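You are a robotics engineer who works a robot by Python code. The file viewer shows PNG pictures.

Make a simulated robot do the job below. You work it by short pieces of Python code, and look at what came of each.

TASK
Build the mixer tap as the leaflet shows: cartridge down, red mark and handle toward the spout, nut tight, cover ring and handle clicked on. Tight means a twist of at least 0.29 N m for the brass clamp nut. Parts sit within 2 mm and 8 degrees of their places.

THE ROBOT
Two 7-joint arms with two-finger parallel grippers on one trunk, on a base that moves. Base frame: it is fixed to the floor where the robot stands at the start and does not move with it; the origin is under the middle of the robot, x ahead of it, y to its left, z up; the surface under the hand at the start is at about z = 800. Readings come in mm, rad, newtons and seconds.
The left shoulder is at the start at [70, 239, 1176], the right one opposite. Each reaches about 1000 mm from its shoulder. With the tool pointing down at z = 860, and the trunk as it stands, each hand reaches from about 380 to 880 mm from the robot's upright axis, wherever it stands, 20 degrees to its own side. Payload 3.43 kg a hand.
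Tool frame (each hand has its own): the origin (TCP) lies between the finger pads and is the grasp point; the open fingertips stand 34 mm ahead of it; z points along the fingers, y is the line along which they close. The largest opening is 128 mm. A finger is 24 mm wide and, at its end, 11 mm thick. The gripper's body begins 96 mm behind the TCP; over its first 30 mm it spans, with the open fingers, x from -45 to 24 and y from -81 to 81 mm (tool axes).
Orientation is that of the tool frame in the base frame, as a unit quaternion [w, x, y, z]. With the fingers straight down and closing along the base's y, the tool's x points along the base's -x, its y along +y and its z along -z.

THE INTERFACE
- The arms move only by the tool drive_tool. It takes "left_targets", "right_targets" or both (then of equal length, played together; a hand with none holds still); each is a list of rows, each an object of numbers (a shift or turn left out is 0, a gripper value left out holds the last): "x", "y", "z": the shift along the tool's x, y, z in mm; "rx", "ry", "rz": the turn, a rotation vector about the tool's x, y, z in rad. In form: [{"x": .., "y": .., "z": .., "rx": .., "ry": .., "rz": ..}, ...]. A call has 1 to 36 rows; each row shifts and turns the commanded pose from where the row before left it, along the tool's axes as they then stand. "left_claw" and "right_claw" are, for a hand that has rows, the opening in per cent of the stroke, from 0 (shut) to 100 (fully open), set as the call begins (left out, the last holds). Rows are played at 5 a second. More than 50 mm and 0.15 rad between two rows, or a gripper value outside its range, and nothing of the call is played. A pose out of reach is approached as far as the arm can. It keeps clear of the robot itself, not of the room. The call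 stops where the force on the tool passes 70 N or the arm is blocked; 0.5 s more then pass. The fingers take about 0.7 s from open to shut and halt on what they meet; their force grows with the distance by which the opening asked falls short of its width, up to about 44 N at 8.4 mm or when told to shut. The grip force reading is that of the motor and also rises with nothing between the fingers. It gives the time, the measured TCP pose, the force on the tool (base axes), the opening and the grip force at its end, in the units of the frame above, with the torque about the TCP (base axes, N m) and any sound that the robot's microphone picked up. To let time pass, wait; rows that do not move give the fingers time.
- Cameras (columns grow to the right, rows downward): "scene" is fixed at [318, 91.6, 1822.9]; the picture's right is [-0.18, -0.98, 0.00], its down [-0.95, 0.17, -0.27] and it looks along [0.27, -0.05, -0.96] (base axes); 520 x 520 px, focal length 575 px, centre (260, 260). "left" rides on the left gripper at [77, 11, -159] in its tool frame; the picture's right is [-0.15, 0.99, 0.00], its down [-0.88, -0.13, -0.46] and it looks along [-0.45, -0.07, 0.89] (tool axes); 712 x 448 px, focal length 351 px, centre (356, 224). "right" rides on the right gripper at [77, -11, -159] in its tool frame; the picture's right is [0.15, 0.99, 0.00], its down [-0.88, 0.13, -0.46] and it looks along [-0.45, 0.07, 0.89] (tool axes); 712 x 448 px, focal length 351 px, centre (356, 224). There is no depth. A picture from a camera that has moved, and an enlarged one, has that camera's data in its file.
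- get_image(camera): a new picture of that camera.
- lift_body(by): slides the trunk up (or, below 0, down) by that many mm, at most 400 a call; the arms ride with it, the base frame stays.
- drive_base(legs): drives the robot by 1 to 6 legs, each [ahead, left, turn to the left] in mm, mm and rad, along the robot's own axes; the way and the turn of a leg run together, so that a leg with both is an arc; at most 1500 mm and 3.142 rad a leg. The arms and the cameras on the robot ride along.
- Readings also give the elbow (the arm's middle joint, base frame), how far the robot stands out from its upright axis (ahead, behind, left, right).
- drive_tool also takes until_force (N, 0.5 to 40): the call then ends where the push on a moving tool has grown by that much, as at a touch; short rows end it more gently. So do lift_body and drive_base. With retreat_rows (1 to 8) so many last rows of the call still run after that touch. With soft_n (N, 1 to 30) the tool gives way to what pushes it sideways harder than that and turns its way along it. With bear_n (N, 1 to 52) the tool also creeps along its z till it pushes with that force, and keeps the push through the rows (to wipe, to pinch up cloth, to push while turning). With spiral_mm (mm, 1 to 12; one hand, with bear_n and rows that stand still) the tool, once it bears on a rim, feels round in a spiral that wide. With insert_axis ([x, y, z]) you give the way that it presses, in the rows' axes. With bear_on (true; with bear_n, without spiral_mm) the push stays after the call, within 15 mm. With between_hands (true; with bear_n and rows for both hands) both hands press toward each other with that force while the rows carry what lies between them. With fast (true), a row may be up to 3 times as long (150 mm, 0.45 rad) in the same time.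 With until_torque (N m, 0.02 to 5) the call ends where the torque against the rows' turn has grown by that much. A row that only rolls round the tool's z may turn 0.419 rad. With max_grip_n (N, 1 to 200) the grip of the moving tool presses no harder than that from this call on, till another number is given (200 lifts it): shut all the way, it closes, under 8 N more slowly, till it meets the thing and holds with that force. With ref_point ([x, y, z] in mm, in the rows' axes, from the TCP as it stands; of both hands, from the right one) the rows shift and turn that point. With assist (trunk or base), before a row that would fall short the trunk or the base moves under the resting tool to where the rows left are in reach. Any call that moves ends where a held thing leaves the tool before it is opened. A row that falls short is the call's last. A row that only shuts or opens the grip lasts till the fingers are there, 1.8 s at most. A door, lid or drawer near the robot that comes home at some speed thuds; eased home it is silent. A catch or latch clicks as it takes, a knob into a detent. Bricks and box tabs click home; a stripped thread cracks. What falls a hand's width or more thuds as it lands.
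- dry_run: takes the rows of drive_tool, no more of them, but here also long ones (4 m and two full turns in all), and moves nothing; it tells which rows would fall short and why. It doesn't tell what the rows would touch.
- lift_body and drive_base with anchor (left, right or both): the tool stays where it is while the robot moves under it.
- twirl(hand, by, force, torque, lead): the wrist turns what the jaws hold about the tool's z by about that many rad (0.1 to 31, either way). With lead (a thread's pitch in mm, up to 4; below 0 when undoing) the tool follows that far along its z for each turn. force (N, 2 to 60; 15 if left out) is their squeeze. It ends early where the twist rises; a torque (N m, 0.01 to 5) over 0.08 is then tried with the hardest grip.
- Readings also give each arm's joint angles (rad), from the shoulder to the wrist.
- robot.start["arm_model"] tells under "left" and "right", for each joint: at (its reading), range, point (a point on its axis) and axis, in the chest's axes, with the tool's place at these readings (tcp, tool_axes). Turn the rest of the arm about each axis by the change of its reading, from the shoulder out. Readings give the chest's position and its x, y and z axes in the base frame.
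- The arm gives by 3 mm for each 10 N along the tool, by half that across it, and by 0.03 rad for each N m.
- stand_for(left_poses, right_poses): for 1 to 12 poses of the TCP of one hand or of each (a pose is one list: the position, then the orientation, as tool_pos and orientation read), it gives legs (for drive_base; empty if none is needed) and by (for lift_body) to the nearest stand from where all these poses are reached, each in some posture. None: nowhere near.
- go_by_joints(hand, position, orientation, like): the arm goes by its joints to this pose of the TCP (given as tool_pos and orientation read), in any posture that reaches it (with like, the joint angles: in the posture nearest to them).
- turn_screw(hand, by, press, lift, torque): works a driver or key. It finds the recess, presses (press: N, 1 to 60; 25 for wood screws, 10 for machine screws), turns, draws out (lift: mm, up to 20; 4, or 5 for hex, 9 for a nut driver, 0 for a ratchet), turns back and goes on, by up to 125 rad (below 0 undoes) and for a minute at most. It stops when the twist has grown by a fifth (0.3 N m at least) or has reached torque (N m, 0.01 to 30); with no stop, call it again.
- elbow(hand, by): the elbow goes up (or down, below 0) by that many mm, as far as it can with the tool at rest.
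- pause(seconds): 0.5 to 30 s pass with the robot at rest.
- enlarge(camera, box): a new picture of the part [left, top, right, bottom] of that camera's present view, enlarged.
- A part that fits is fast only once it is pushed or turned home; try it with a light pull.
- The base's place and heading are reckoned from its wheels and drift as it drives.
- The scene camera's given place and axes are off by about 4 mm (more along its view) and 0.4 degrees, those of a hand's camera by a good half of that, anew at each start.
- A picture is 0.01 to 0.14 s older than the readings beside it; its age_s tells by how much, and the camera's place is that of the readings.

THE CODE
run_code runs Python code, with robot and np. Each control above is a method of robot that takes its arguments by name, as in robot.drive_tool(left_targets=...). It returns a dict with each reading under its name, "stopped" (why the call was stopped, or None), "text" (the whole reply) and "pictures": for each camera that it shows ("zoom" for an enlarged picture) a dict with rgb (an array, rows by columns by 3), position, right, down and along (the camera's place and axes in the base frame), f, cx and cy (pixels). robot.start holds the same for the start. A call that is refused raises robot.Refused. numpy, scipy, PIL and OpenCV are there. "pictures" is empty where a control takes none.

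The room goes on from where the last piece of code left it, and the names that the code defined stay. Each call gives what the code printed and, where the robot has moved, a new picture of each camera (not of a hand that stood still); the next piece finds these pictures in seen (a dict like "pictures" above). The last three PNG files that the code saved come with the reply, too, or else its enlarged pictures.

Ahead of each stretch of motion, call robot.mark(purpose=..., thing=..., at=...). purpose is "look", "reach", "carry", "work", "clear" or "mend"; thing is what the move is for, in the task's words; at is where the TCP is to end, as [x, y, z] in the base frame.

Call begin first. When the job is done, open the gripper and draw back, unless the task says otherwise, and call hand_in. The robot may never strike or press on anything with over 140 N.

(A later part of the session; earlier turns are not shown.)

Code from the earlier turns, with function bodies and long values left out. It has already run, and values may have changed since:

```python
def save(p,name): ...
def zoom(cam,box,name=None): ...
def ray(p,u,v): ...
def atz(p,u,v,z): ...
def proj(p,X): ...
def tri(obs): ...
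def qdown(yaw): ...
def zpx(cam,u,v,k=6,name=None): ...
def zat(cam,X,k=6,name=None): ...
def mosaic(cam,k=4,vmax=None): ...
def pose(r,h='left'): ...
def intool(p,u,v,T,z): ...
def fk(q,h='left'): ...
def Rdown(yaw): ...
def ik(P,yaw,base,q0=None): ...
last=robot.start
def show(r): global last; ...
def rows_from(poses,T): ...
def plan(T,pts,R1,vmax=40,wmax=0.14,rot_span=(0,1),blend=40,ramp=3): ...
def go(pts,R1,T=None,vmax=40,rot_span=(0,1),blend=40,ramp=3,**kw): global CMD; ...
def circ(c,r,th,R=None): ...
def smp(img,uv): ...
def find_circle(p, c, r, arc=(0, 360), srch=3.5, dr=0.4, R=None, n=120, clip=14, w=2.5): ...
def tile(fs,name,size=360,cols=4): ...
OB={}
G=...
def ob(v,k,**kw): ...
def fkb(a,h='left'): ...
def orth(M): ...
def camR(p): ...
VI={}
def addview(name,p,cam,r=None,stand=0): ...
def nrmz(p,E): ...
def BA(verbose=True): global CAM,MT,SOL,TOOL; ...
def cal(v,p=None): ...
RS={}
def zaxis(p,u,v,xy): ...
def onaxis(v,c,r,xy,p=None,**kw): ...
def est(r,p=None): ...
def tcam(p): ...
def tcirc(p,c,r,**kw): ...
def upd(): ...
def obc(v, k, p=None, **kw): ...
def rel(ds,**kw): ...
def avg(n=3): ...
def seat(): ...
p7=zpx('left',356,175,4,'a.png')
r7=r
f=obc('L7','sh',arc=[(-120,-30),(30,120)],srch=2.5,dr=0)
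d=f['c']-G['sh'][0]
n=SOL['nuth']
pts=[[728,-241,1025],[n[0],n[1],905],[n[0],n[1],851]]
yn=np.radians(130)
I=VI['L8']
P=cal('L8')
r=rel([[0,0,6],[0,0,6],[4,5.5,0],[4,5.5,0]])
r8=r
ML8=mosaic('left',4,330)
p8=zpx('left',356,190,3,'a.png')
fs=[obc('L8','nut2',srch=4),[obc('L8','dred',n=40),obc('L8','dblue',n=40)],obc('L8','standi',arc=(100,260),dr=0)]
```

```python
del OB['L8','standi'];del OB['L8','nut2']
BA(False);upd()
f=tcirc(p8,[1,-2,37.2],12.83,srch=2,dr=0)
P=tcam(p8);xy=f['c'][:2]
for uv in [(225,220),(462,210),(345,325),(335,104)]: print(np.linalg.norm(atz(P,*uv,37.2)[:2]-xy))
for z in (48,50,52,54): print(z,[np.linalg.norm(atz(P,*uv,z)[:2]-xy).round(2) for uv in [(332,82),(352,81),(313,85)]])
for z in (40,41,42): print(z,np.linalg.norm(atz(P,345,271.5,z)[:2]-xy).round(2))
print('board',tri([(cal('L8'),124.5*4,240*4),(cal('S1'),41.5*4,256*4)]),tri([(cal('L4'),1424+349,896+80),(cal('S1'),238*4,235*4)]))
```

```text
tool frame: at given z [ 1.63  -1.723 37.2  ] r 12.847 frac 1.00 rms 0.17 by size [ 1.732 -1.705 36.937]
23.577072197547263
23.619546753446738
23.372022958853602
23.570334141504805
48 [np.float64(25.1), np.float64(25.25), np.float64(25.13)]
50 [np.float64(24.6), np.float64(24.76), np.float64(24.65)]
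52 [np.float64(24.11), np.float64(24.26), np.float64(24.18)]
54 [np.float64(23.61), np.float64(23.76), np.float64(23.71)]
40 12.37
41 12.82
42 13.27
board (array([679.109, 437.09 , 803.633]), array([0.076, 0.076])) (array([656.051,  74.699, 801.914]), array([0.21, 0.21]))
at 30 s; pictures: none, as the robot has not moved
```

```python
robot.mark(purpose='reach',thing='brass clamp nut',at=[567.2,314.2,844.5])
r=robot.drive_tool(left_targets=[dict(x=1.7,y=-1.7,z=4),dict(z=6.5),dict(z=4)]);show(r)
p=zpx('left',356,200,3)
f=tcirc(p,[0,0,22.5],12.83,srch=2.5,dr=.1)
o=MT['left'][0];c=o+(f['c']-o)*12.83/f['r']
if np.linalg.norm(c[:2])<2.5 and abs(r['left_ft_force'][2])<3:
    r=robot.drive_tool(left_targets=[dict(x=float(c[0]),y=float(c[1])),{},{}],left_claw=0);show(r)
    p=zpx('left',356,200,3,'a.png')
    f=tcirc(p,[0,0,22.5],12.83,srch=2.5,dr=.1)
```

```text
t 31.6 pos [567.8 314.7 845.4] yaw 130.20 zaxis [ 0.003  0.001 -1.   ] F [-0.7, 0.3, 0.3] T [0.0, -0.03, 0.01] gap 70.4 grip 0.0 stopped None
  > left joints allow a turn about the tool's z of: [2.793, -3.142]
tool frame: at given z [ 0.091  0.263 22.5  ] r 12.805 frac 1.00 rms 0.17 by size [-0.061  0.241 22.856]
t 32.5 pos [567.8 314.9 845.1] yaw 130.20 zaxis [ 0. -0. -1.] F [-0.5, -0.5, 1.0] T [0.04, 0.01, 0.0] gap 46.6 grip 44.0 stopped None
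  > left joints allow a turn about the tool's z of: [2.793, -3.142]
tool frame: at given z [-0.15  -0.046 22.5  ] r 12.834 frac 1.00 rms 0.18 by size [-0.124 -0.042 22.439]
at 33 s; pictures: scene, left, a.png
```

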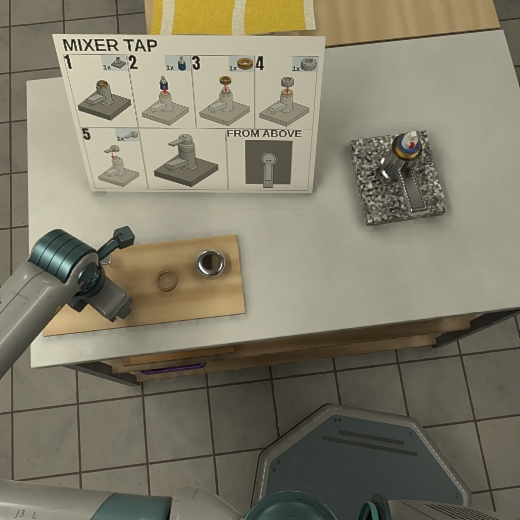

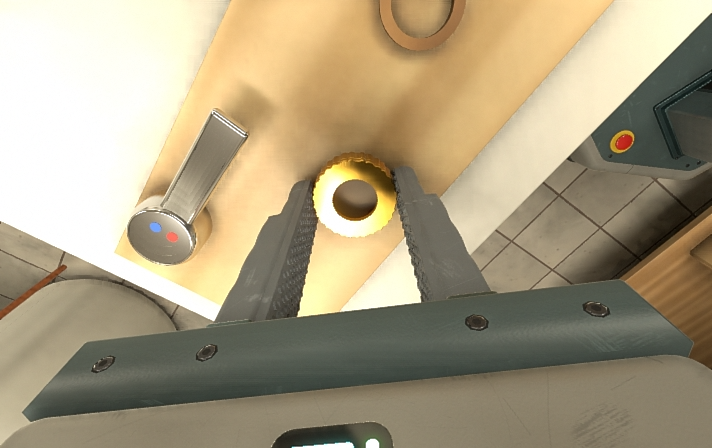

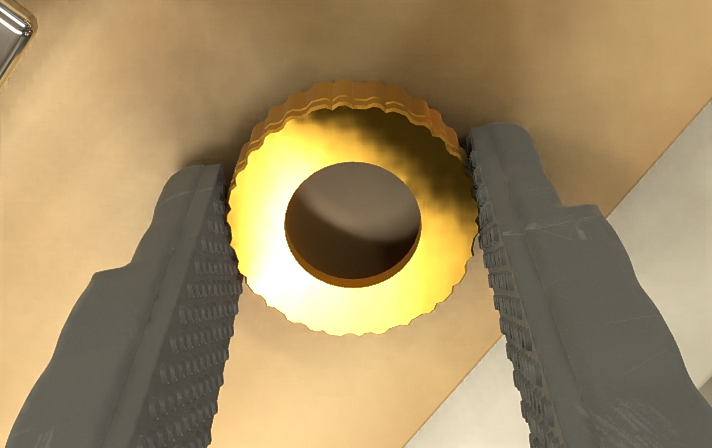

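```python
ax=SOL['rimo'][:2].copy();print(SOL['rimo'])
ya=np.radians(265)
T=est(last)
pts=[[T[0][0],T[0][1],915],[ax[0],ax[1],1040],[ax[0],ax[1],999]]
print(robot.dry_run(left_targets=plan(T,pts,Rdown(ya),rot_span=(.02,.95),ramp=5))['text'])
robot.mark(purpose='carry',thing='brass clamp nut',at=[ax[0],ax[1],952])
r=go(pts,Rdown(ya),T=T,rot_span=(.02,.95),ramp=5);r9=r
p9=zpx('left',356,180,3,'a.png');addview('L9',p9,'left',r9,stand=1)
s9=zat('scene',[729,-245,940],7,'b.png')
```

```text
[ 728.325 -241.432  917.127   20.987]
every row is in reach
23 rows
t 38.2 pos [ 730.4 -241.4 1000.1] yaw -95.11 zaxis [ 0.004 -0.004 -1.   ] F [0.3, -0.3, -1.5] T [-0.01, -0.01, 0.05] gap 46.6 grip 44.5 stopped None
  > left joints allow a turn about the tool's z of: [5.76, -0.175]
L9 cam-derived [ 730.237 -243.172 1000.879] read [ 730.4 -241.4 1000.1] zaxis [   4.63    -4.746 -999.978] yaw -95.03
at 38 s; pictures: scene, left, a.png, b.png
```

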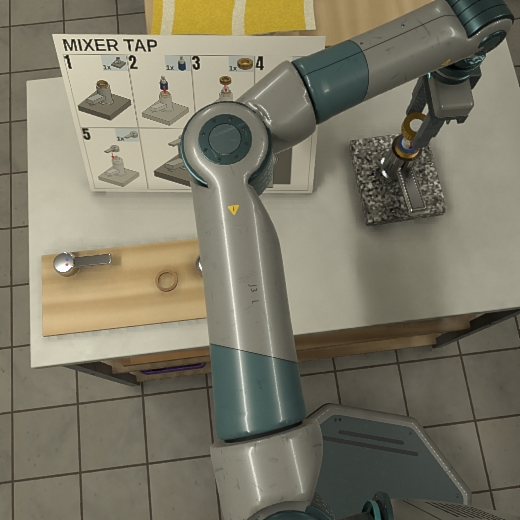

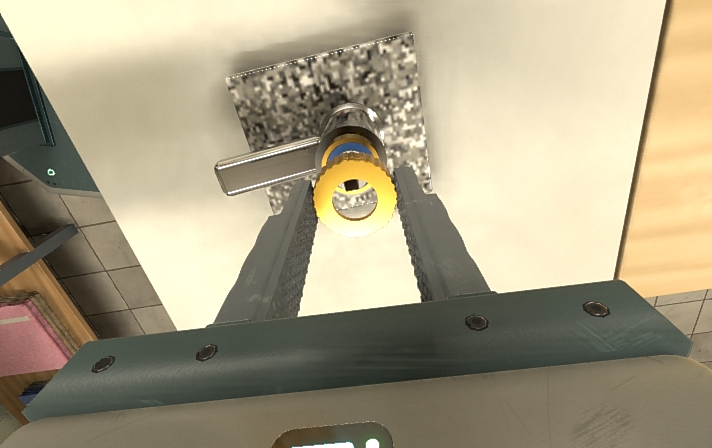

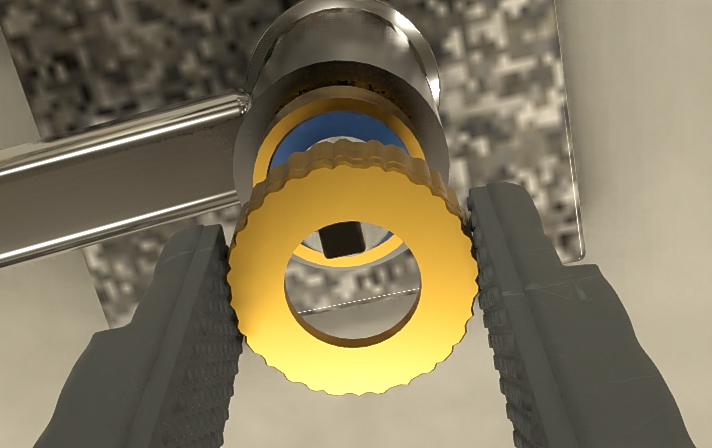

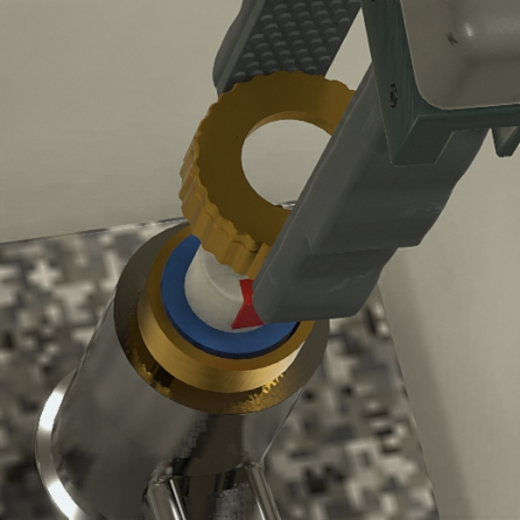

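```python
addview('S9',s9,'scene')
f=obc('L9','rimi',arc=[(-65,65),(150,210)],srch=2.5,dr=0);d=f['c']-G['rimi'][0]
T=VI['L9']['T'];G['n9']=(list(T[0]+T[1]@[-.12,0,22.45]),12.83);RS['n9']=.02
fs=[[f,obc('L9','rimo',c=G['rimo'][0]+d,arc=[(-75,75),(145,215)],srch=.5,dr=0),obc('L9','sh',c=G['sh'][0]+d,arc=[(-85,85),(145,215)],srch=.5,dr=0),obc('L9','n9',srch=1,dr=0)],[obc('S9','n9',arc=(-145,60),srch=2,dr=0)]]
tile(fs,'a.png',600,2)
BA();upd();print('offset',SOL['n9']-SOL['rimo'],TOOL['L9'])
tcirc(p9,[0,0,22.5],12.83,srch=1,dr=.1);
```

```text
L9 rimi [ 727.898 -242.149  917.168] r 17.92 frac 0.90 rms 0.28
L9 rimo [ 727.779 -242.177  917.127] r 20.98 frac 0.99 rms 0.25
L9 sh [ 727.793 -242.146  905.272] r 26.91 frac 0.81 rms 0.30
L9 n9 [ 730.336 -242.451  978.041] r 12.89 frac 0.99 rms 0.21
S9 n9 [ 730.985 -241.793  978.041] r 13.00 frac 0.78 rms 0.26
cost 68.62123899013085
left [ 0.354 -0.309 -0.669 -0.965  1.926 -0.293] +- [0.28 0.29 0.48]
right [ 1.069 -1.366 -1.196  1.118 -0.106  1.424] +- [0.99 0.99 1.25]
scene [1.087 0.489 4.755 0.178 0.847 3.418] +- [1.47 1.87 1.21]
stand [-1.499  2.743  0.002] +- [0.76 1.31 0.  ]
L0 [-0.305  0.263  0.363 -0.899 -0.619 -0.853] +- [0.62 0.58 0.56]
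L1 [ 0.378 -0.477  0.229 -0.594 -0.356  1.178] +- [0.49 0.47 0.41]
R0 [-0.559  0.307 -0.085 -0.071 -0.054 -0.369] +- [0.82 0.8  0.84]
L2 [0.457 0.14  1.155 0.355 0.59  0.645] +- [0.49 0.47 0.42]
L3 [ 0.025 -0.078 -0.082 -0.071 -0.056  0.295] +- [0.54 0.55 0.66]
L4 [ 0.373 -0.63   0.028  0.26   0.109  0.568] +- [0.44 0.45 0.38]
L5 [-0.804  1.224 -0.64  -0.148  0.606 -0.008] +- [0.43 0.41 0.46]
L6 [-0.035  0.102 -0.046 -0.064  0.086  0.002] +- [0.42 0.41 0.45]
L7 [-0.031 -0.619 -0.565 -0.021  0.096 -0.   ] +- [0.42 0.41 0.43]
L8 [ 0.296 -0.68  -0.284 -0.136  0.027 -0.283] +- [0.75 0.7  0.69]
L9 [ 0.235  0.541  0.04  -0.124 -0.14   0.005] +- [0.49 0.47 0.41]
blue [590.628 215.938 848.014  17.507] +- [0.62 0.69 0.78]
cb5 [ 728.302 -240.891  923.232   17.505] +- [0.44 0.41 0.78]
ct5 [ 728.398 -240.826  957.787   17.498] +- [0.46 0.41 0.79]
ct6 [ 728.008 -240.92   919.642   17.521] +- [0.45 0.41 0.79]
dblue [655.14  383.044 830.399   2.987] +- [0.82 0.91 0.9 ]
dred [645.212 384.251 830.386   2.995] +- [0.81 0.91 0.9 ]
n9 [ 730.643 -241.585  978.776   12.835] +- [0.44 0.42 0.68]
nuth [559.143 304.469 822.095  12.832] +- [0.72 0.82 0.86]
rimi [ 728.137 -241.507  917.468   17.878] +- [0.44 0.41 0.71]
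rimo [ 728.087 -241.524  917.47    20.959] +- [0.44 0.41 0.71]
ringh [604.311 132.481 833.044  14.429] +- [0.54 0.6  0.78]
sh [ 728.034 -241.501  905.621   26.929] +- [0.44 0.41 0.73]
standi [590.756 216.047 812.384  14.675] +- [0.65 0.71 1.29]
{('S0', 'ringh'): 0.17, ('S0', 'dred'): 0.15} fing [ 0.131  0.001  0.183 -0.376 -0.158  0.27  -0.09   0.572]
offset [ 2.556 -0.061 61.305 -8.123] (array([ 730.553, -241.745, 1000.53 ]), array([[ 0.088,  0.996,  0.005],
       [ 0.996, -0.088, -0.005],
       [-0.004,  0.005, -1.   ]]))
tool frame: at given z [-0.047 -0.08  22.5  ] r 12.883 frac 0.99 rms 0.21 by size [ 0.273 -0.032 21.751]
at 38 s; pictures: a.png
```

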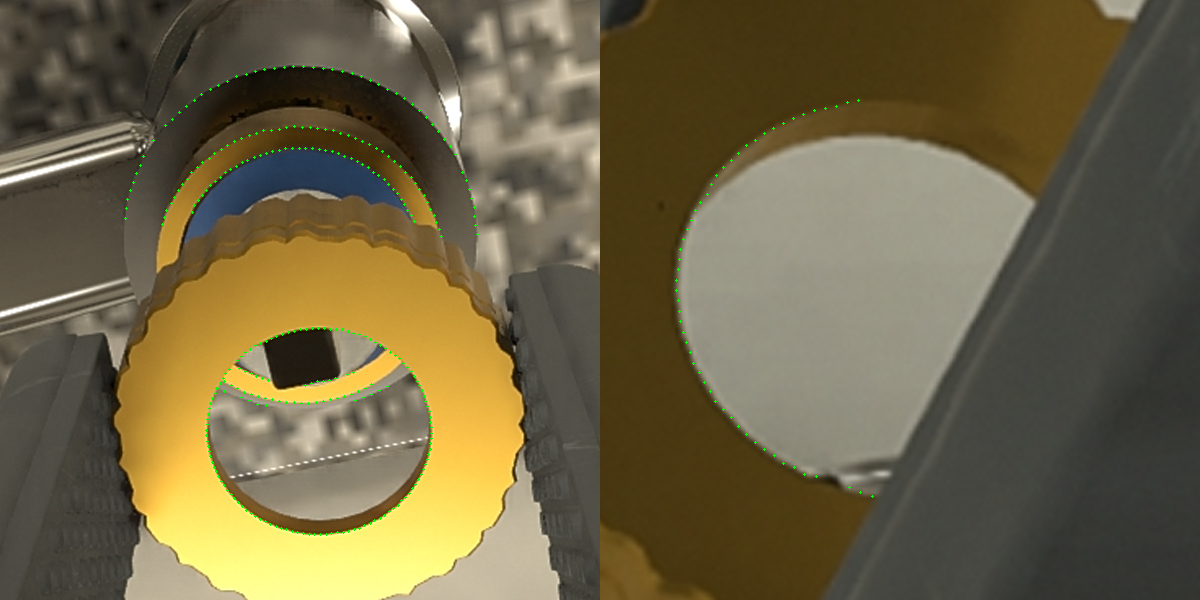

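```python
T=TOOL['L9'];nt=T[1].T@(SOL['n9'][:3]-T[0]);print(nt)
ax=SOL['rimo'][:2].copy()
tg=np.r_[ax+[0,.3],944.5]-Rdown(ya)@nt
r=go([tg+[0,0,18],tg],Rdown(ya),T=T,vmax=10,ramp=2);r10=r
p10=zpx('left',356,180,3,'b.png');addview('L10',p10,'left',r10,stand=1)
s10=zat('scene',[729,-245,930],8,'c.png');addview('S10',s10,'scene')
T=VI['L10']['T'];G['n10']=(list(T[0]+T[1]@nt),12.83);RS['n10']=.02
fs=[[obc('L10','sh',arc=(-70,70),srch=2,dr=0),obc('L10','n10',srch=.6,dr=0,arc=(-140,140))],[obc('S10','n10',arc=(-130,60),srch=2,dr=0)]]
tile(fs,'a.png',600,2)
BA(False);upd();print('offset',SOL['n10']-SOL['rimo'],TOOL['L10'])
```

```text
[ 0.262 -0.033 21.754]
5 rows
t 39.7 pos [ 728.  -241.   965.9] yaw -95.11 zaxis [-0.004 -0.001 -1.   ] F [0.1, 0.0, -1.3] T [0.0, 0.0, 0.0] gap 46.6 grip 43.4 stopped None
  > left joints allow a turn about the tool's z of: [5.76, -0.175]
L10 cam-derived [ 727.801 -241.484  966.478] read [ 728.  -241.   965.9] zaxis [  -5.274   -2.394 -999.983] yaw -95.09
L10 sh [ 728.717 -242.019  905.621] r 26.90 frac 1.00 rms 0.29
L10 n10 [ 727.779 -241.024  944.435] r 12.81 frac 0.99 rms 0.22
S10 n10 [ 726.903 -240.545  944.435] r 12.86 frac 0.73 rms 0.20
offset [-1.015  0.899 26.625 -8.131] (array([ 727.372, -240.803,  966.179]), array([[ 0.089,  0.996, -0.005],
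       [ 0.996, -0.089, -0.002],
       [-0.002, -0.005, -1.   ]]))
at 40 s; pictures: scene, left, b.png, c.png, a.png
```

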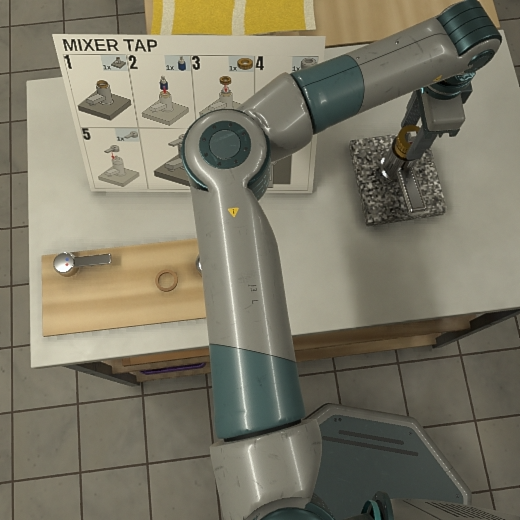

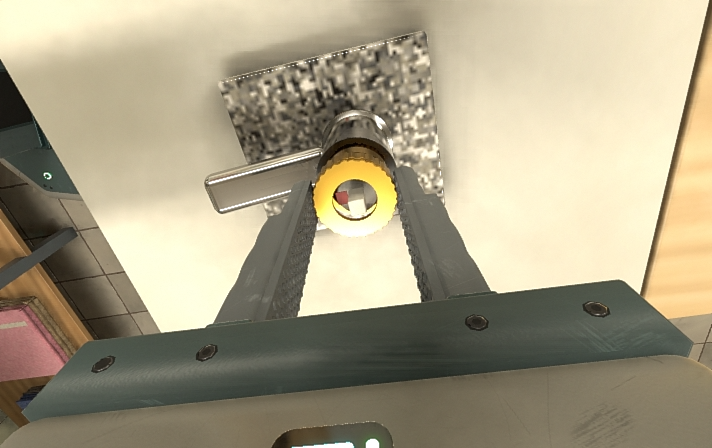

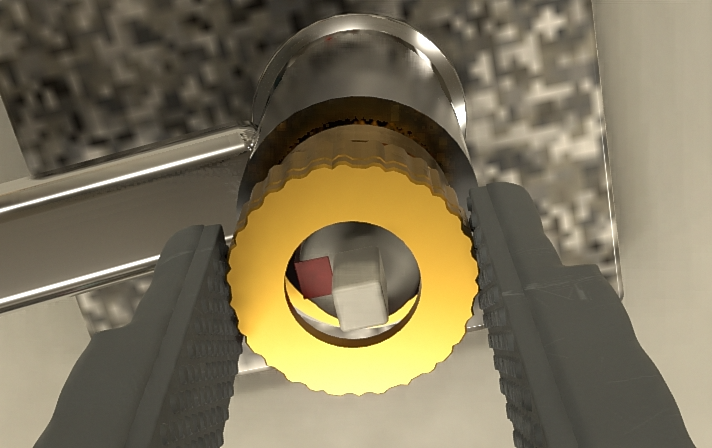

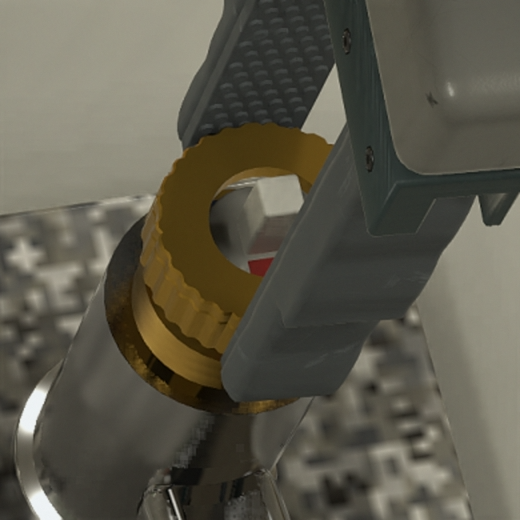

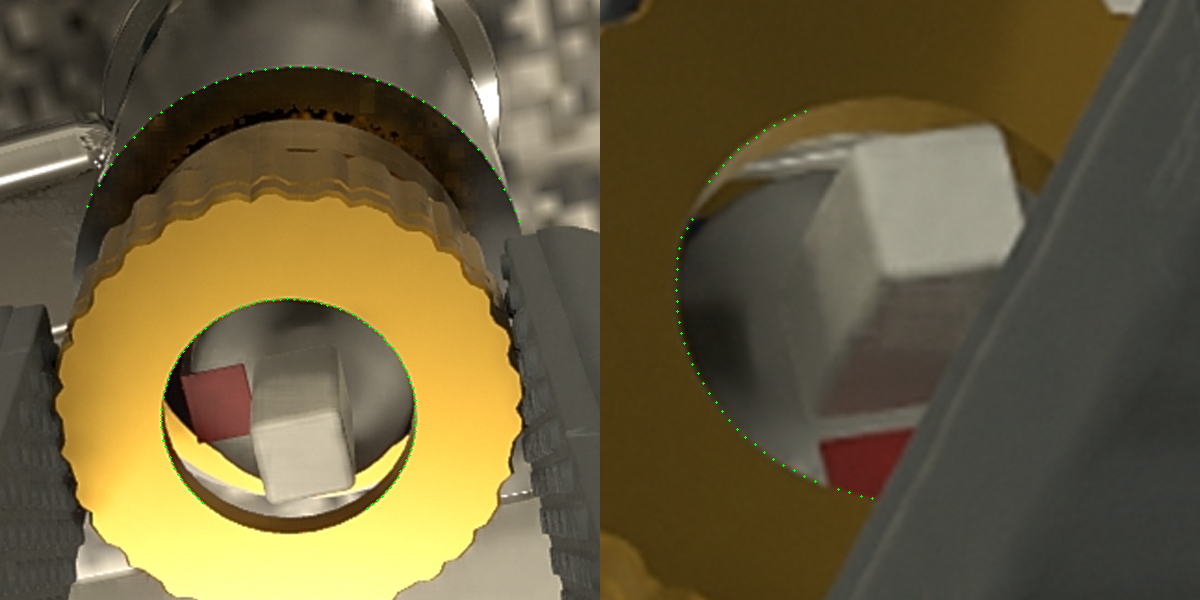

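```python
r=rel([[0.9,-0.65,-1.5]]+[[0,0,-2.5]]*9,until_force=5)
def nutlook(zg=None):
    p=zpx('left',356,180,3,'b.png');s=zat('scene',[729,-245,925],8,'c.png')
    T=est(last,p);zs_=T[0][2]-SOL['sh'][2]
    a=tcirc(p,[0,0,zs_],26.93,arc=(-65,65),srch=1.5,dr=0);b=tcirc(p,nt,12.83,arc=(-110,110),srch=1,dr=0)
    c=find_circle(cal('S0',s),[*ax,T[0][2]-nt[2]],12.83,arc=(-80,60),srch=1.5,dr=0);X=zaxis(cal('S0',s),*proj(cal('S0',s),c['c']),ax);print('scene: nut top rel rim',X-SOL['rimo'][:3],c['r'],c['frac'])
    return p,s
nutlook();
```

```text
t 41.8 pos [ 729.3 -242.   950.7] yaw -95.11 zaxis [-0.004 -0.001 -1.   ] F [-0.6, -1.5, 0.3] T [0.01, -0.03, 0.02] gap 46.6 grip 44.0 stopped stopped in row 8 (left hand): the force on the tool changed by as much as was asked; the commanded pose now lies on the row's line, as far along as the tool got
  > left joints allow a turn about the tool's z of: [5.76, -0.175]
  > stopped in row 8 (left hand): the force on the tool changed by as much as was asked; the commanded pose now lies on the row's line, as far along as the tool got
tool frame: at given z [-0.081 -0.032 45.934] r 26.935 frac 0.98 rms 0.24 by size [-0.066 -0.03  45.896]
tool frame: at given z [ 0.05  -0.085 21.754] r 12.847 frac 0.86 rms 0.33 by size [ 0.152 -0.07  21.514]
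scene: nut top rel rim [ 0.017  0.258 11.837] 12.674996153972458 0.717391304347826
at 42 s; pictures: scene, left, b.png, c.png
```

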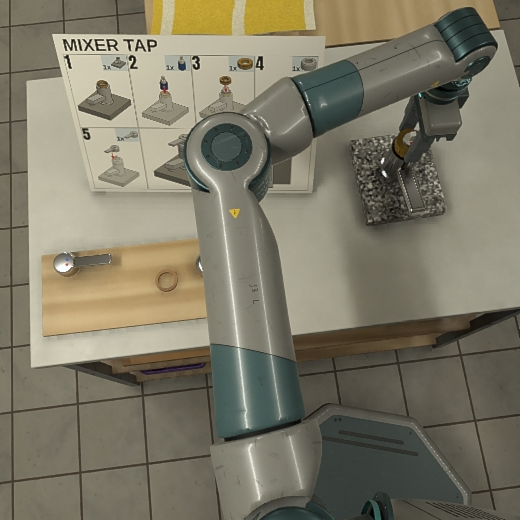

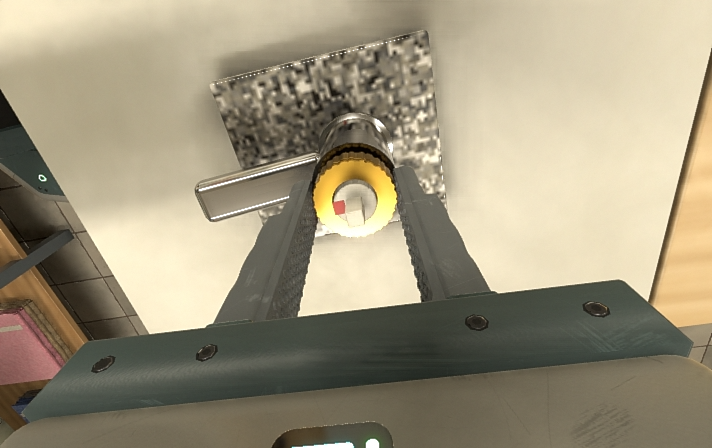

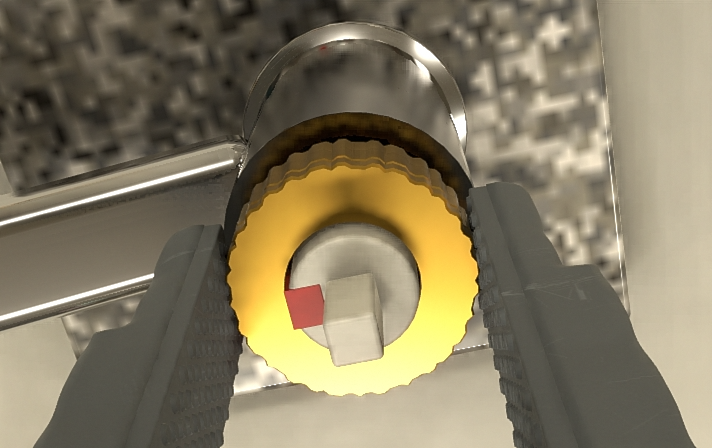

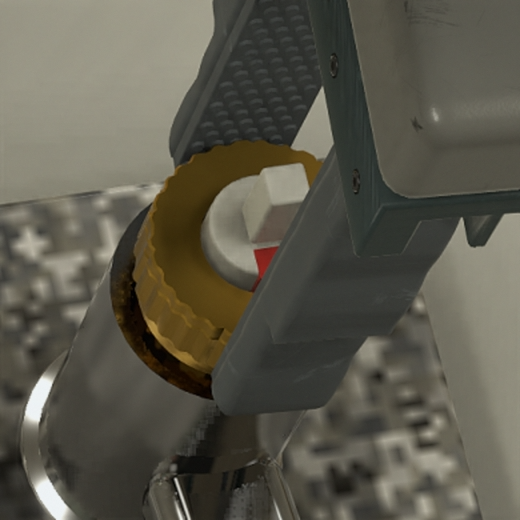

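```python
robot.mark(purpose='work',thing='brass clamp nut',at=[728.3,-241.5,945])
st=[.12,.2]+[.28]*14+[.22,.2,.18,.15,.15,.15,.12,.1]
print(sum(st))
r=robot.drive_tool(left_targets=[dict(rz=a) for a in st],bear_n=6,until_torque=0.25);show(r)
nutlook();
```

```text
5.510000000000001
t 47.1 pos [ 728.2 -242.8  951.3] yaw -50.41 zaxis [-0.005 -0.002 -1.   ] F [-0.6, -0.2, 7.1] T [0.0, 0.01, 0.08] gap 46.6 grip 43.7 stopped None
  > left joints allow a turn about the tool's z of: [0.175, -5.585]
tool frame: at given z [-0.46  -0.031 45.669] r 27.003 frac 0.98 rms 0.26 by size [-0.25   0.001 45.117]
tool frame: at given z [ 0.204 -0.086 21.754] r 12.797 frac 0.64 rms 0.26 by size [ 0.004 -0.116 22.222]
scene: nut top rel rim [-0.056  0.169 10.507] 12.660714164936842 0.782608695652174
at 47 s; pictures: scene, left, b.png, c.png
```

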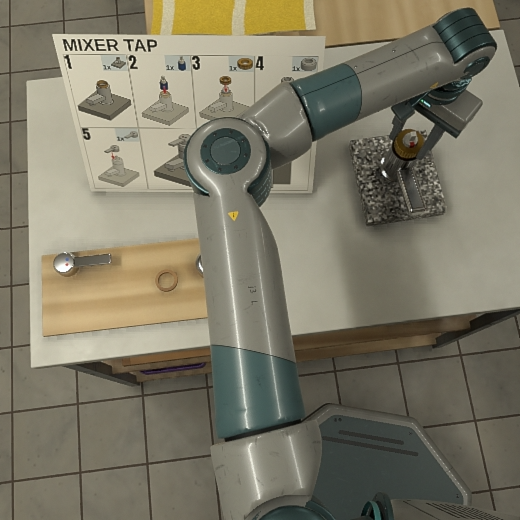

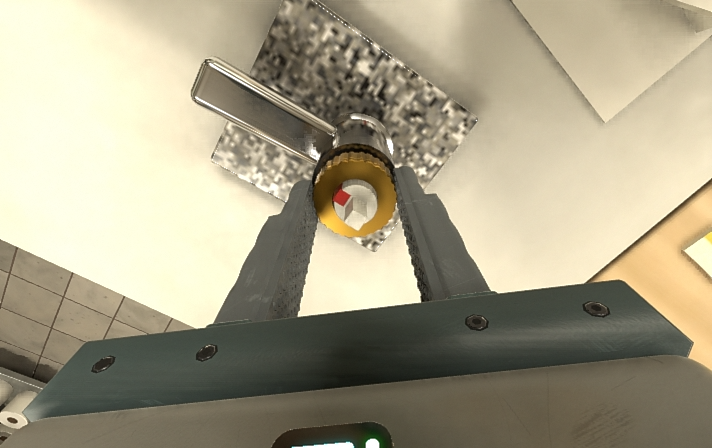

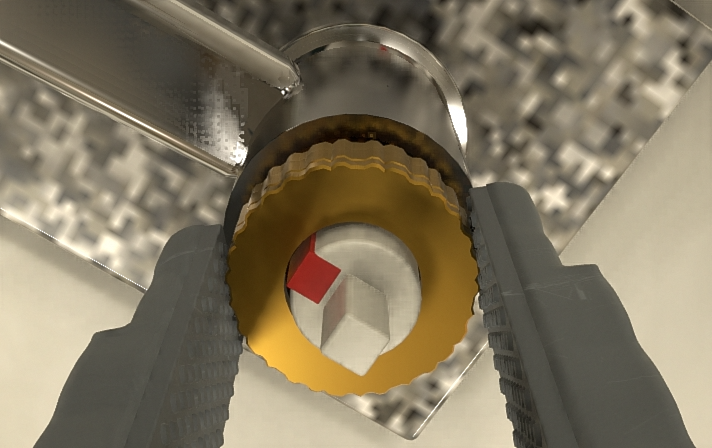

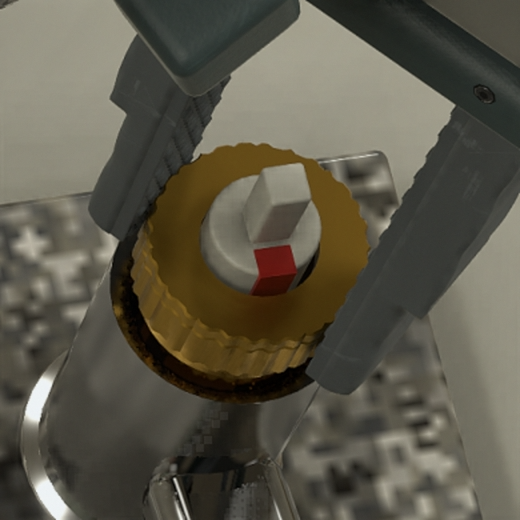

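```python
r=robot.twirl(hand='left',by=21,lead=1.5,torque=0.4);show(r)
nutlook();
sb=zoom('scene',[345,120,455,230],'a.png')
```

```text
t 117.3 pos [ 729.4 -242.1  944.7] yaw 177.14 zaxis [-0.014  0.006 -1.   ] F [0.4, -0.3, 0.7] T [-0.02, -0.01, 0.0] gap 71.6 grip 0.1 stopped the twist at the wrist rose to the torque asked for
  > fingers rolled: 20.089
  > strokes: 10
  > stopped: the twist at the wrist rose to the torque asked for
tool frame: at given z [-0.358  0.255 39.363] r 26.922 frac 0.88 rms 0.29 by size [-0.382  0.251 39.423]
tool frame: at given z [-0.497  0.237 21.754] r 12.730 frac 0.58 rms 0.39 by size [-1.111  0.147 23.178]
scene: nut top rel rim [0.167 0.443 5.573] 12.50790220180723 0.8043478260869565
at 117 s; pictures: scene, left, b.png, c.png, a.png
```

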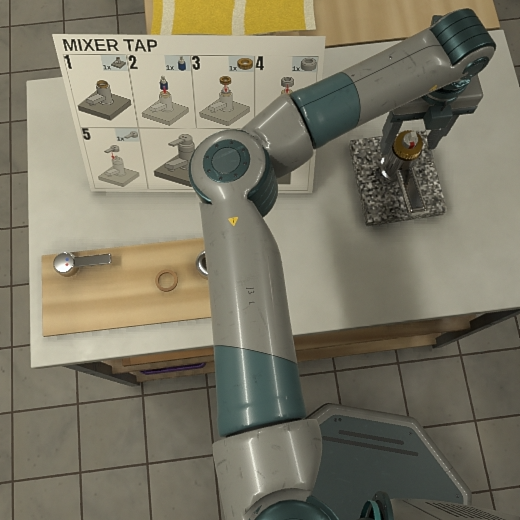

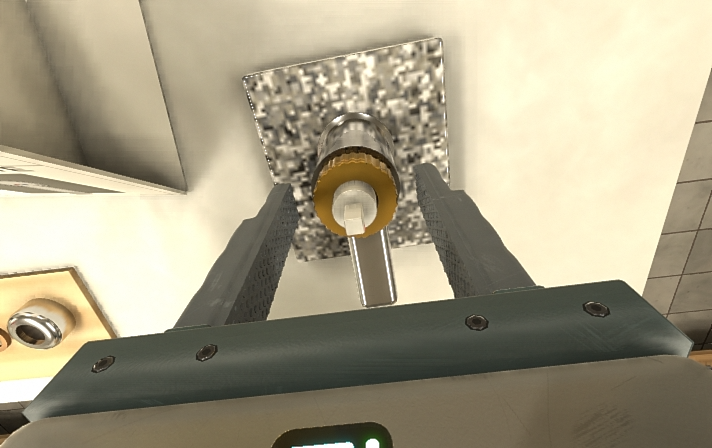

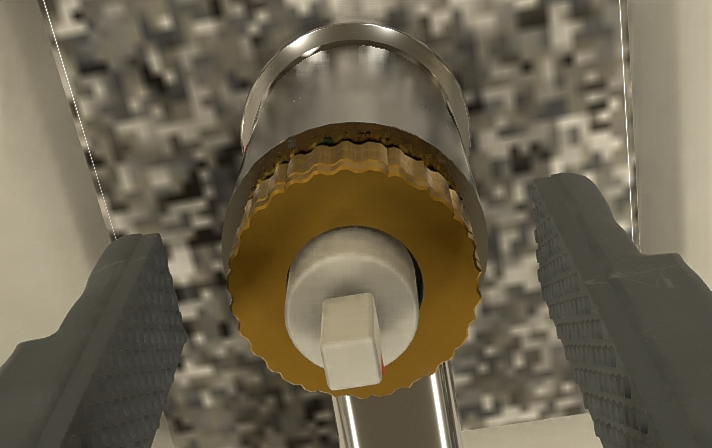

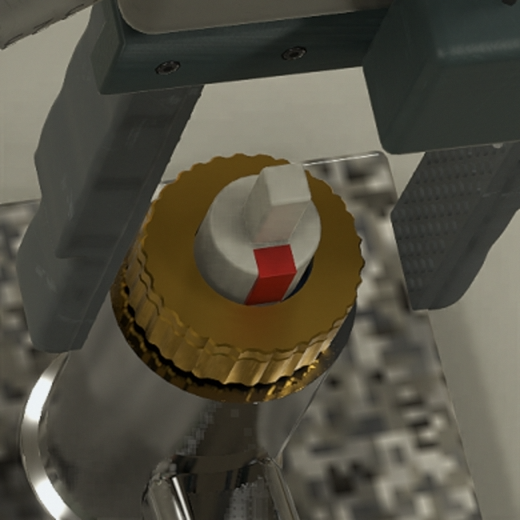

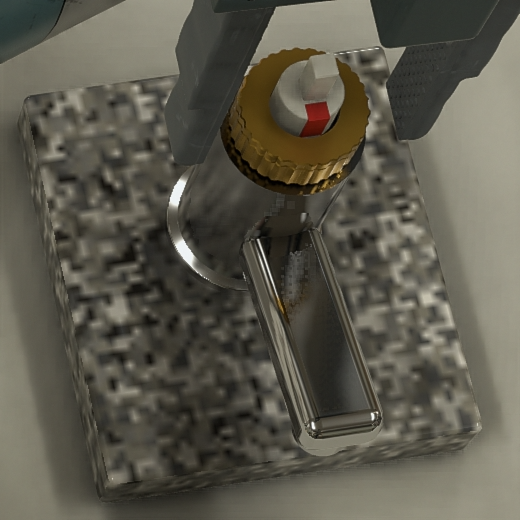

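```python
T=est(last);g=SOL['ringh'];print(T,g)
yr=np.radians(178.6)
pts=[[T[0][0],T[0][1],1030],[g[0],g[1],930],[g[0],g[1],880]]
robot.mark(purpose='reach',thing='cover ring',at=[g[0],g[1],847])
r=go(pts,Rdown(yr),T=T,ramp=5,left_claw=62);r11=r
ML11=mosaic('left',4,330);addview('L11',ML11,'left',r11,stand=1)
p11=zpx('left',356,180,3,'a.png')
s11=zoom('scene',[45,225,125,295],'b.png')
```

```text
(array([ 728.568, -241.636,  944.948]), array([[ 0.999, -0.05 , -0.017],
       [-0.05 , -0.999,  0.007],
       [-0.017, -0.006, -1.   ]])) [604.367 132.422 833.012  14.431]
17 rows
t 122.0 pos [606.4 133.9 878.6] yaw 178.05 zaxis [ 0.002 -0.004 -1.   ] F [-0.3, -0.3, -0.4] T [-0.01, 0.01, -0.01] gap 79.7 grip 0.0 stopped None
  > left joints allow a turn about the tool's z of: [4.014, -1.745]
L11 cam-derived [605.915 134.701 879.274] read [606.4 133.9 878.6] zaxis [   1.269   -2.139 -999.997] yaw 178.10
at 122 s; pictures: scene, left, a.png, b.png
```

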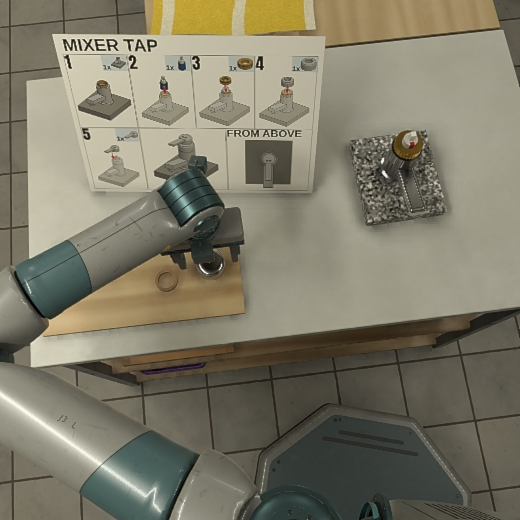

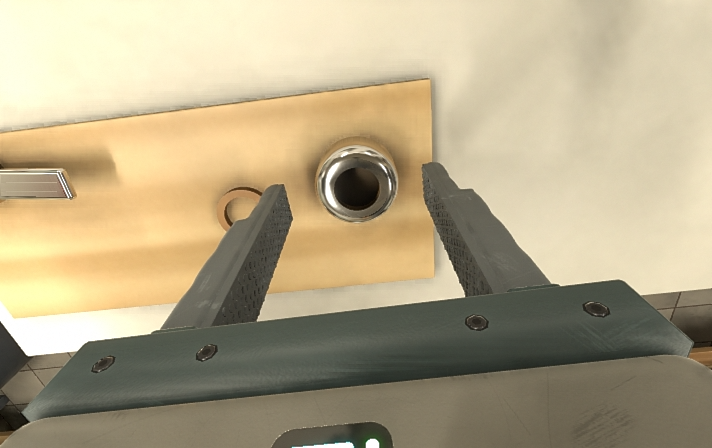

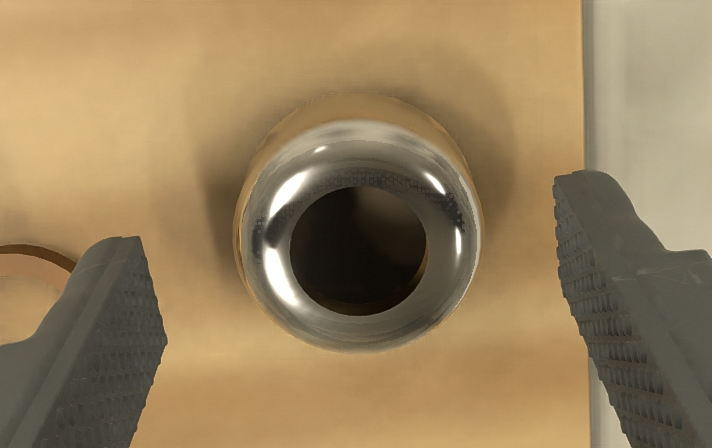

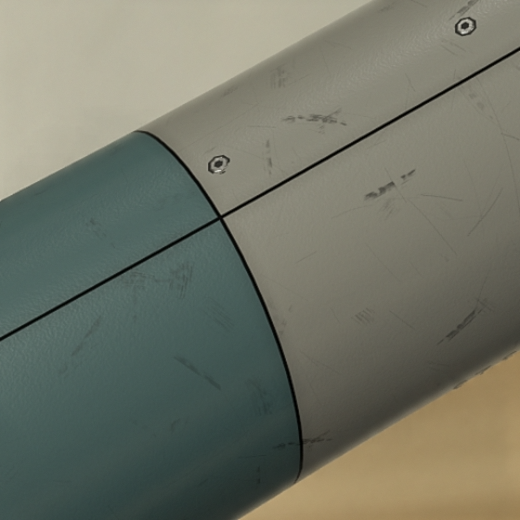

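```python
fs=[obc('L11','ringh',p=p11,srch=3,dr=0),obc('L11','standi',srch=2.5,dr=0,arc=(-10,140))]
tile(fs,'a.png',400,2)
BA(False);upd();print(SOL['ringh'],TOOL['L11'])
P=cal('L11',p11);xy=SOL['ringh'][:2]
print('r side',[np.linalg.norm(atz(P,*uv,825)[:2]-xy) for uv in [(233,236),(484,230)]])
for z in (803,805,807,809): print(z,np.linalg.norm(atz(P,358,93,z)[:2]-xy))
print('board',tri([(cal('L11'),429*4,79*4),(cal('L4'),1424+351,896+91),(cal('S1'),238*4,235*4)]))
```

```text
L11 ringh [603.437 133.501 833.012] r 14.42 frac 0.95 rms 0.20
L11 standi [590.097 216.882 812.35 ] r 14.63 frac 0.90 rms 0.29
[604.12  132.709 832.949  14.435] (array([606.888, 133.529, 879.07 ]), array([[ 0.999, -0.033,  0.002],
       [-0.033, -0.999, -0.003],
       [ 0.002,  0.003, -1.   ]]))
r side [np.float64(27.03789686298913), np.float64(26.958907778420787)]
803 26.358039265694824
805 26.818305881849916
807 27.278576523436463
809 27.738850990072667
board (array([656.466,  76.514, 803.691]), array([1.195, 1.293, 2.311]))
at 122 s; pictures: a.png
```

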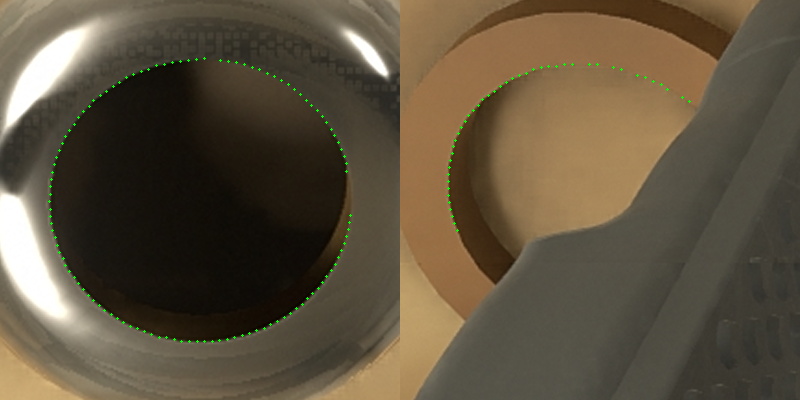

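```python
g=SOL['ringh']
r=go([[g[0],g[1],845.5]],Rdown(yr),T=TOOL['L11'],vmax=12,ramp=2)
p=zpx('left',356,200,3)
f=tcirc(p,[0,0,12.5],14.43,srch=2.5,dr=.1)
o=MT['left'][0];c=o+(f['c']-o)*14.43/f['r']
assert np.linalg.norm(c[:2])<3 and abs(r['left_ft_force'][2])<3
r=robot.drive_tool(left_targets=[dict(x=float(c[0]),y=float(c[1])),{},{}],left_claw=0);show(r)
p=zpx('left',356,200,3)
f=tcirc(p,[0,0,12.5],14.43,srch=2.5,dr=.1)
assert 49<r['left_finger_gap']<56
ax=SOL['rimo'][:2].copy();T=est(last)
pts=[[T[0][0],T[0][1],925],[ax[0],ax[1],1045],[ax[0],ax[1],1001]]
robot.mark(purpose='carry',thing='cover ring',at=[ax[0],ax[1],945])
r=go(pts,Rdown(yr),T=T,ramp=5);r12=r
p12=zpx('left',356,185,3,'a.png');addview('L12',p12,'left',r12,stand=1)
s12=zat('scene',[729,-245,945],7,'b.png');addview('S12',s12,'scene')
```

```text
4 rows
t 123.2 pos [603.9 131.5 845.2] yaw 178.62 zaxis [-0.    -0.004 -1.   ] F [0.8, -0.5, 0.2] T [-0.01, 0.03, -0.01] gap 79.7 grip 0.0 stopped None
  > left joints allow a turn about the tool's z of: [4.189, -1.745]
tool frame: at given z [ 1.085 -0.543 12.5  ] r 14.349 frac 0.96 rms 0.23 by size [ 0.655 -0.612 13.468]
t 124.4 pos [605.7 131.6 844.8] yaw 178.97 zaxis [-0.002  0.002 -1.   ] F [-0.3, -0.2, 0.5] T [0.01, -0.04, 0.0] gap 52.5 grip 43.9 stopped None
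  > left joints allow a turn about the tool's z of: [4.189, -1.745]
tool frame: at given z [ 0.878 -0.115 12.5  ] r 14.399 frac 0.97 rms 0.23 by size [ 0.71  -0.14  12.875]
17 rows
t 128.8 pos [ 725.  -244.2 1001.9] yaw 178.51 zaxis [ 0.004  0.002 -1.   ] F [-0.3, -0.6, 0.3] T [0.02, 0.01, -0.03] gap 52.5 grip 44.1 stopped None
  > left joints allow a turn about the tool's z of: [4.189, -1.571]
L12 cam-derived [ 724.402 -244.555 1002.376] read [ 725.  -244.2 1001.9] zaxis [   1.852    1.282 -999.997] yaw 178.55
at 129 s; pictures: scene, left, a.png, b.png
```

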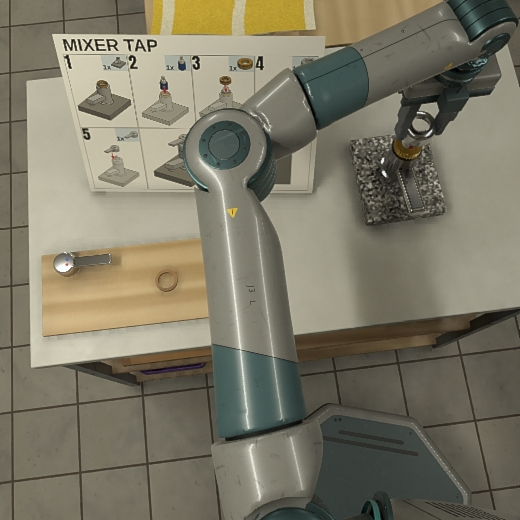

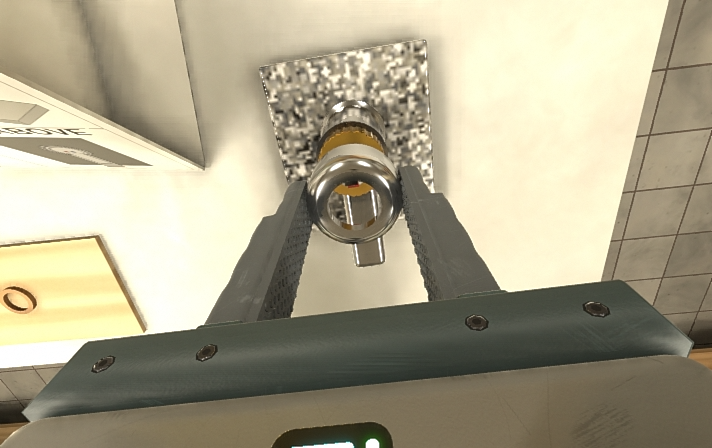

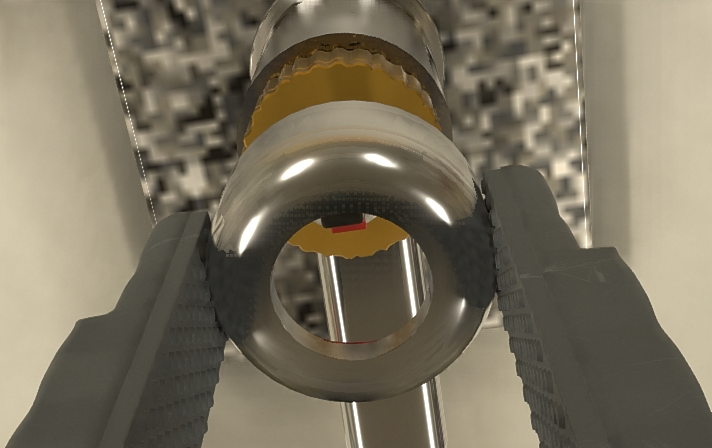

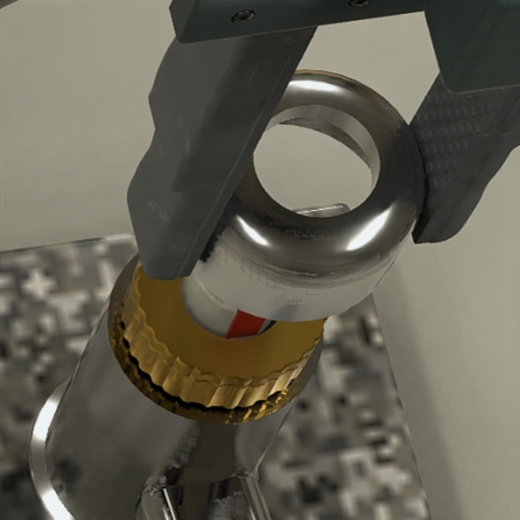

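```python
def ringmeas(n):
    L,S='L%d'%n,'S%d'%n;T=VI[L]['T'];kb,kt='rb%d'%n,'rt%d'%n
    G[kb]=(list(T[0]+T[1]@[.7,-.1,39.7]),27);RS[kb]=.05
    G[kt]=(list(T[0]+T[1]@[.7,-.1,12.9]),14.43);RS[kt]=.05
    fs=[[obc(L,'sh',arc=(-55,55),srch=2,dr=0),obc(L,kb,arc=(-60,60),srch=1,dr=0),obc(L,kt,srch=.7,dr=0)],[obc(S,kb,arc=(0,105),srch=2.5,dr=0),obc(S,kt,arc=(-10,230),srch=2,dr=0)]]
    tile(fs,'a.png',600,2)
    BA(False);upd();print('bottom',SOL[kb]-SOL['sh'],'top',SOL[kt]-SOL['sh'],TOOL[L],TOOL[L][1].T@(SOL[kb][:3]-TOOL[L][0]),TOOL[L][1].T@(SOL[kt][:3]-TOOL[L][0]))
ringmeas(12)
```

```text
L12 sh [ 727.955 -242.563  905.505] r 26.83 frac 1.00 rms 0.22
L12 rb12 [ 725.662 -244.281  962.44 ] r 26.98 frac 0.95 rms 0.16
L12 rt12 [ 725.446 -244.232  989.24 ] r 14.49 frac 0.84 rms 0.42
S12 rb12 [ 726.717 -243.523  962.44 ] r 26.90 frac 0.71 rms 0.21
S12 rt12 [ 726.872 -243.759  989.24 ] r 14.43 frac 1.00 rms 0.27
bottom [-1.859 -1.736 58.091  0.012] top [ -1.867  -1.735  85.044 -12.535] (array([ 725.059, -243.556, 1002.399]), array([[ 1.   , -0.026,  0.002],
       [-0.026, -1.   ,  0.001],
       [ 0.002, -0.001, -1.   ]])) [ 1.046 -0.099 38.999] [ 1.093 -0.134 12.047]
at 129 s; pictures: a.png
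```

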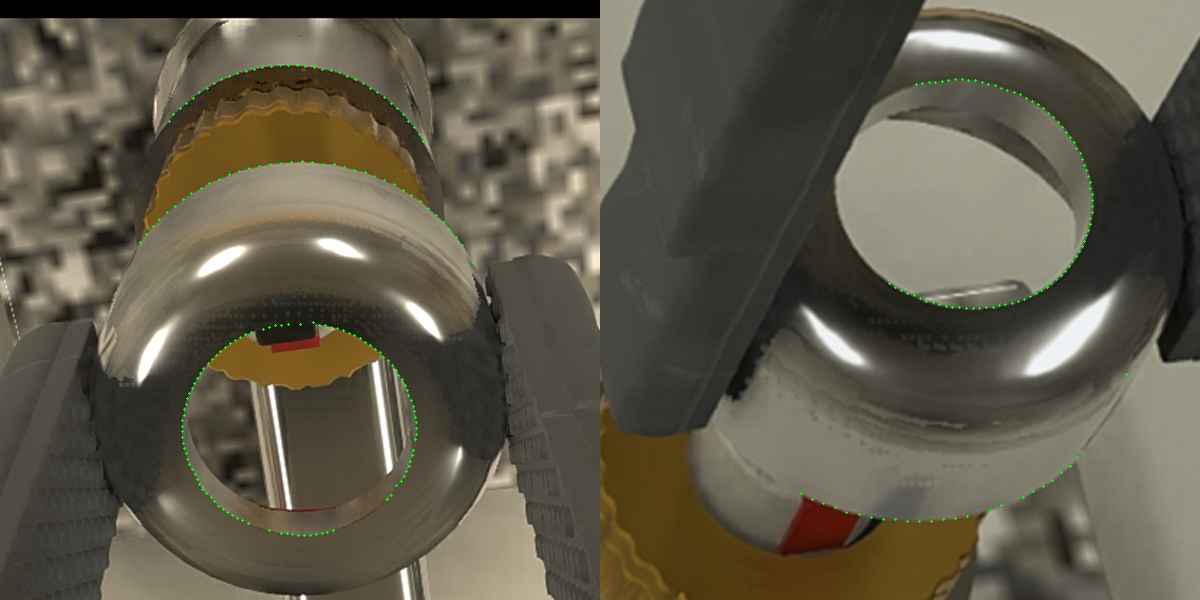

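```python
r=rel([[.9,.85,-6],[.96,.89,-12],[0,0,-12],[0,0,-7]]);r13=r
p13=zpx('left',356,185,3);addview('L13',p13,'left',r13,stand=1)
s13=zat('scene',[729,-245,930],7);addview('S13',s13,'scene')
ringmeas(13)
```

```text
t 130.1 pos [ 727.2 -238.9  963.5] yaw 178.51 zaxis [ 0.004  0.002 -1.   ] F [0.0, 0.4, -0.1] T [-0.01, -0.01, 0.01] gap 52.5 grip 43.6 stopped None
  > left joints allow a turn about the tool's z of: [4.189, -1.745]
L13 cam-derived [ 726.996 -239.99   965.119] read [ 727.2 -238.9  963.5] zaxis [   2.32    -0.317 -999.997] yaw 178.46
L13 sh [ 727.648 -241.145  905.311] r 26.89 frac 0.97 rms 0.22
L13 rb13 [ 728.09  -239.353  924.612] r 26.98 frac 0.78 rms 0.34
L13 rt13 [ 727.836 -239.252  951.412] r 14.45 frac 0.94 rms 0.24
S13 rb13 [ 729.525 -240.035  924.612] r 27.19 frac 0.71 rms 0.38
S13 rt13 [ 726.303 -237.774  951.412] r 14.29 frac 0.51 rms 0.27
bottom [ 0.797  1.951 20.149 -0.007] top [ -0.558   2.329  42.923 -12.491] (array([ 727.154, -239.636,  962.226]), array([[ 1.   , -0.027,  0.003],
       [-0.027, -1.   , -0.002],
       [ 0.003,  0.002, -1.   ]])) [ 1.6   -0.047 36.588] [ 0.297 -0.339 13.809]
at 130 s; pictures: scene, left, a.png
```

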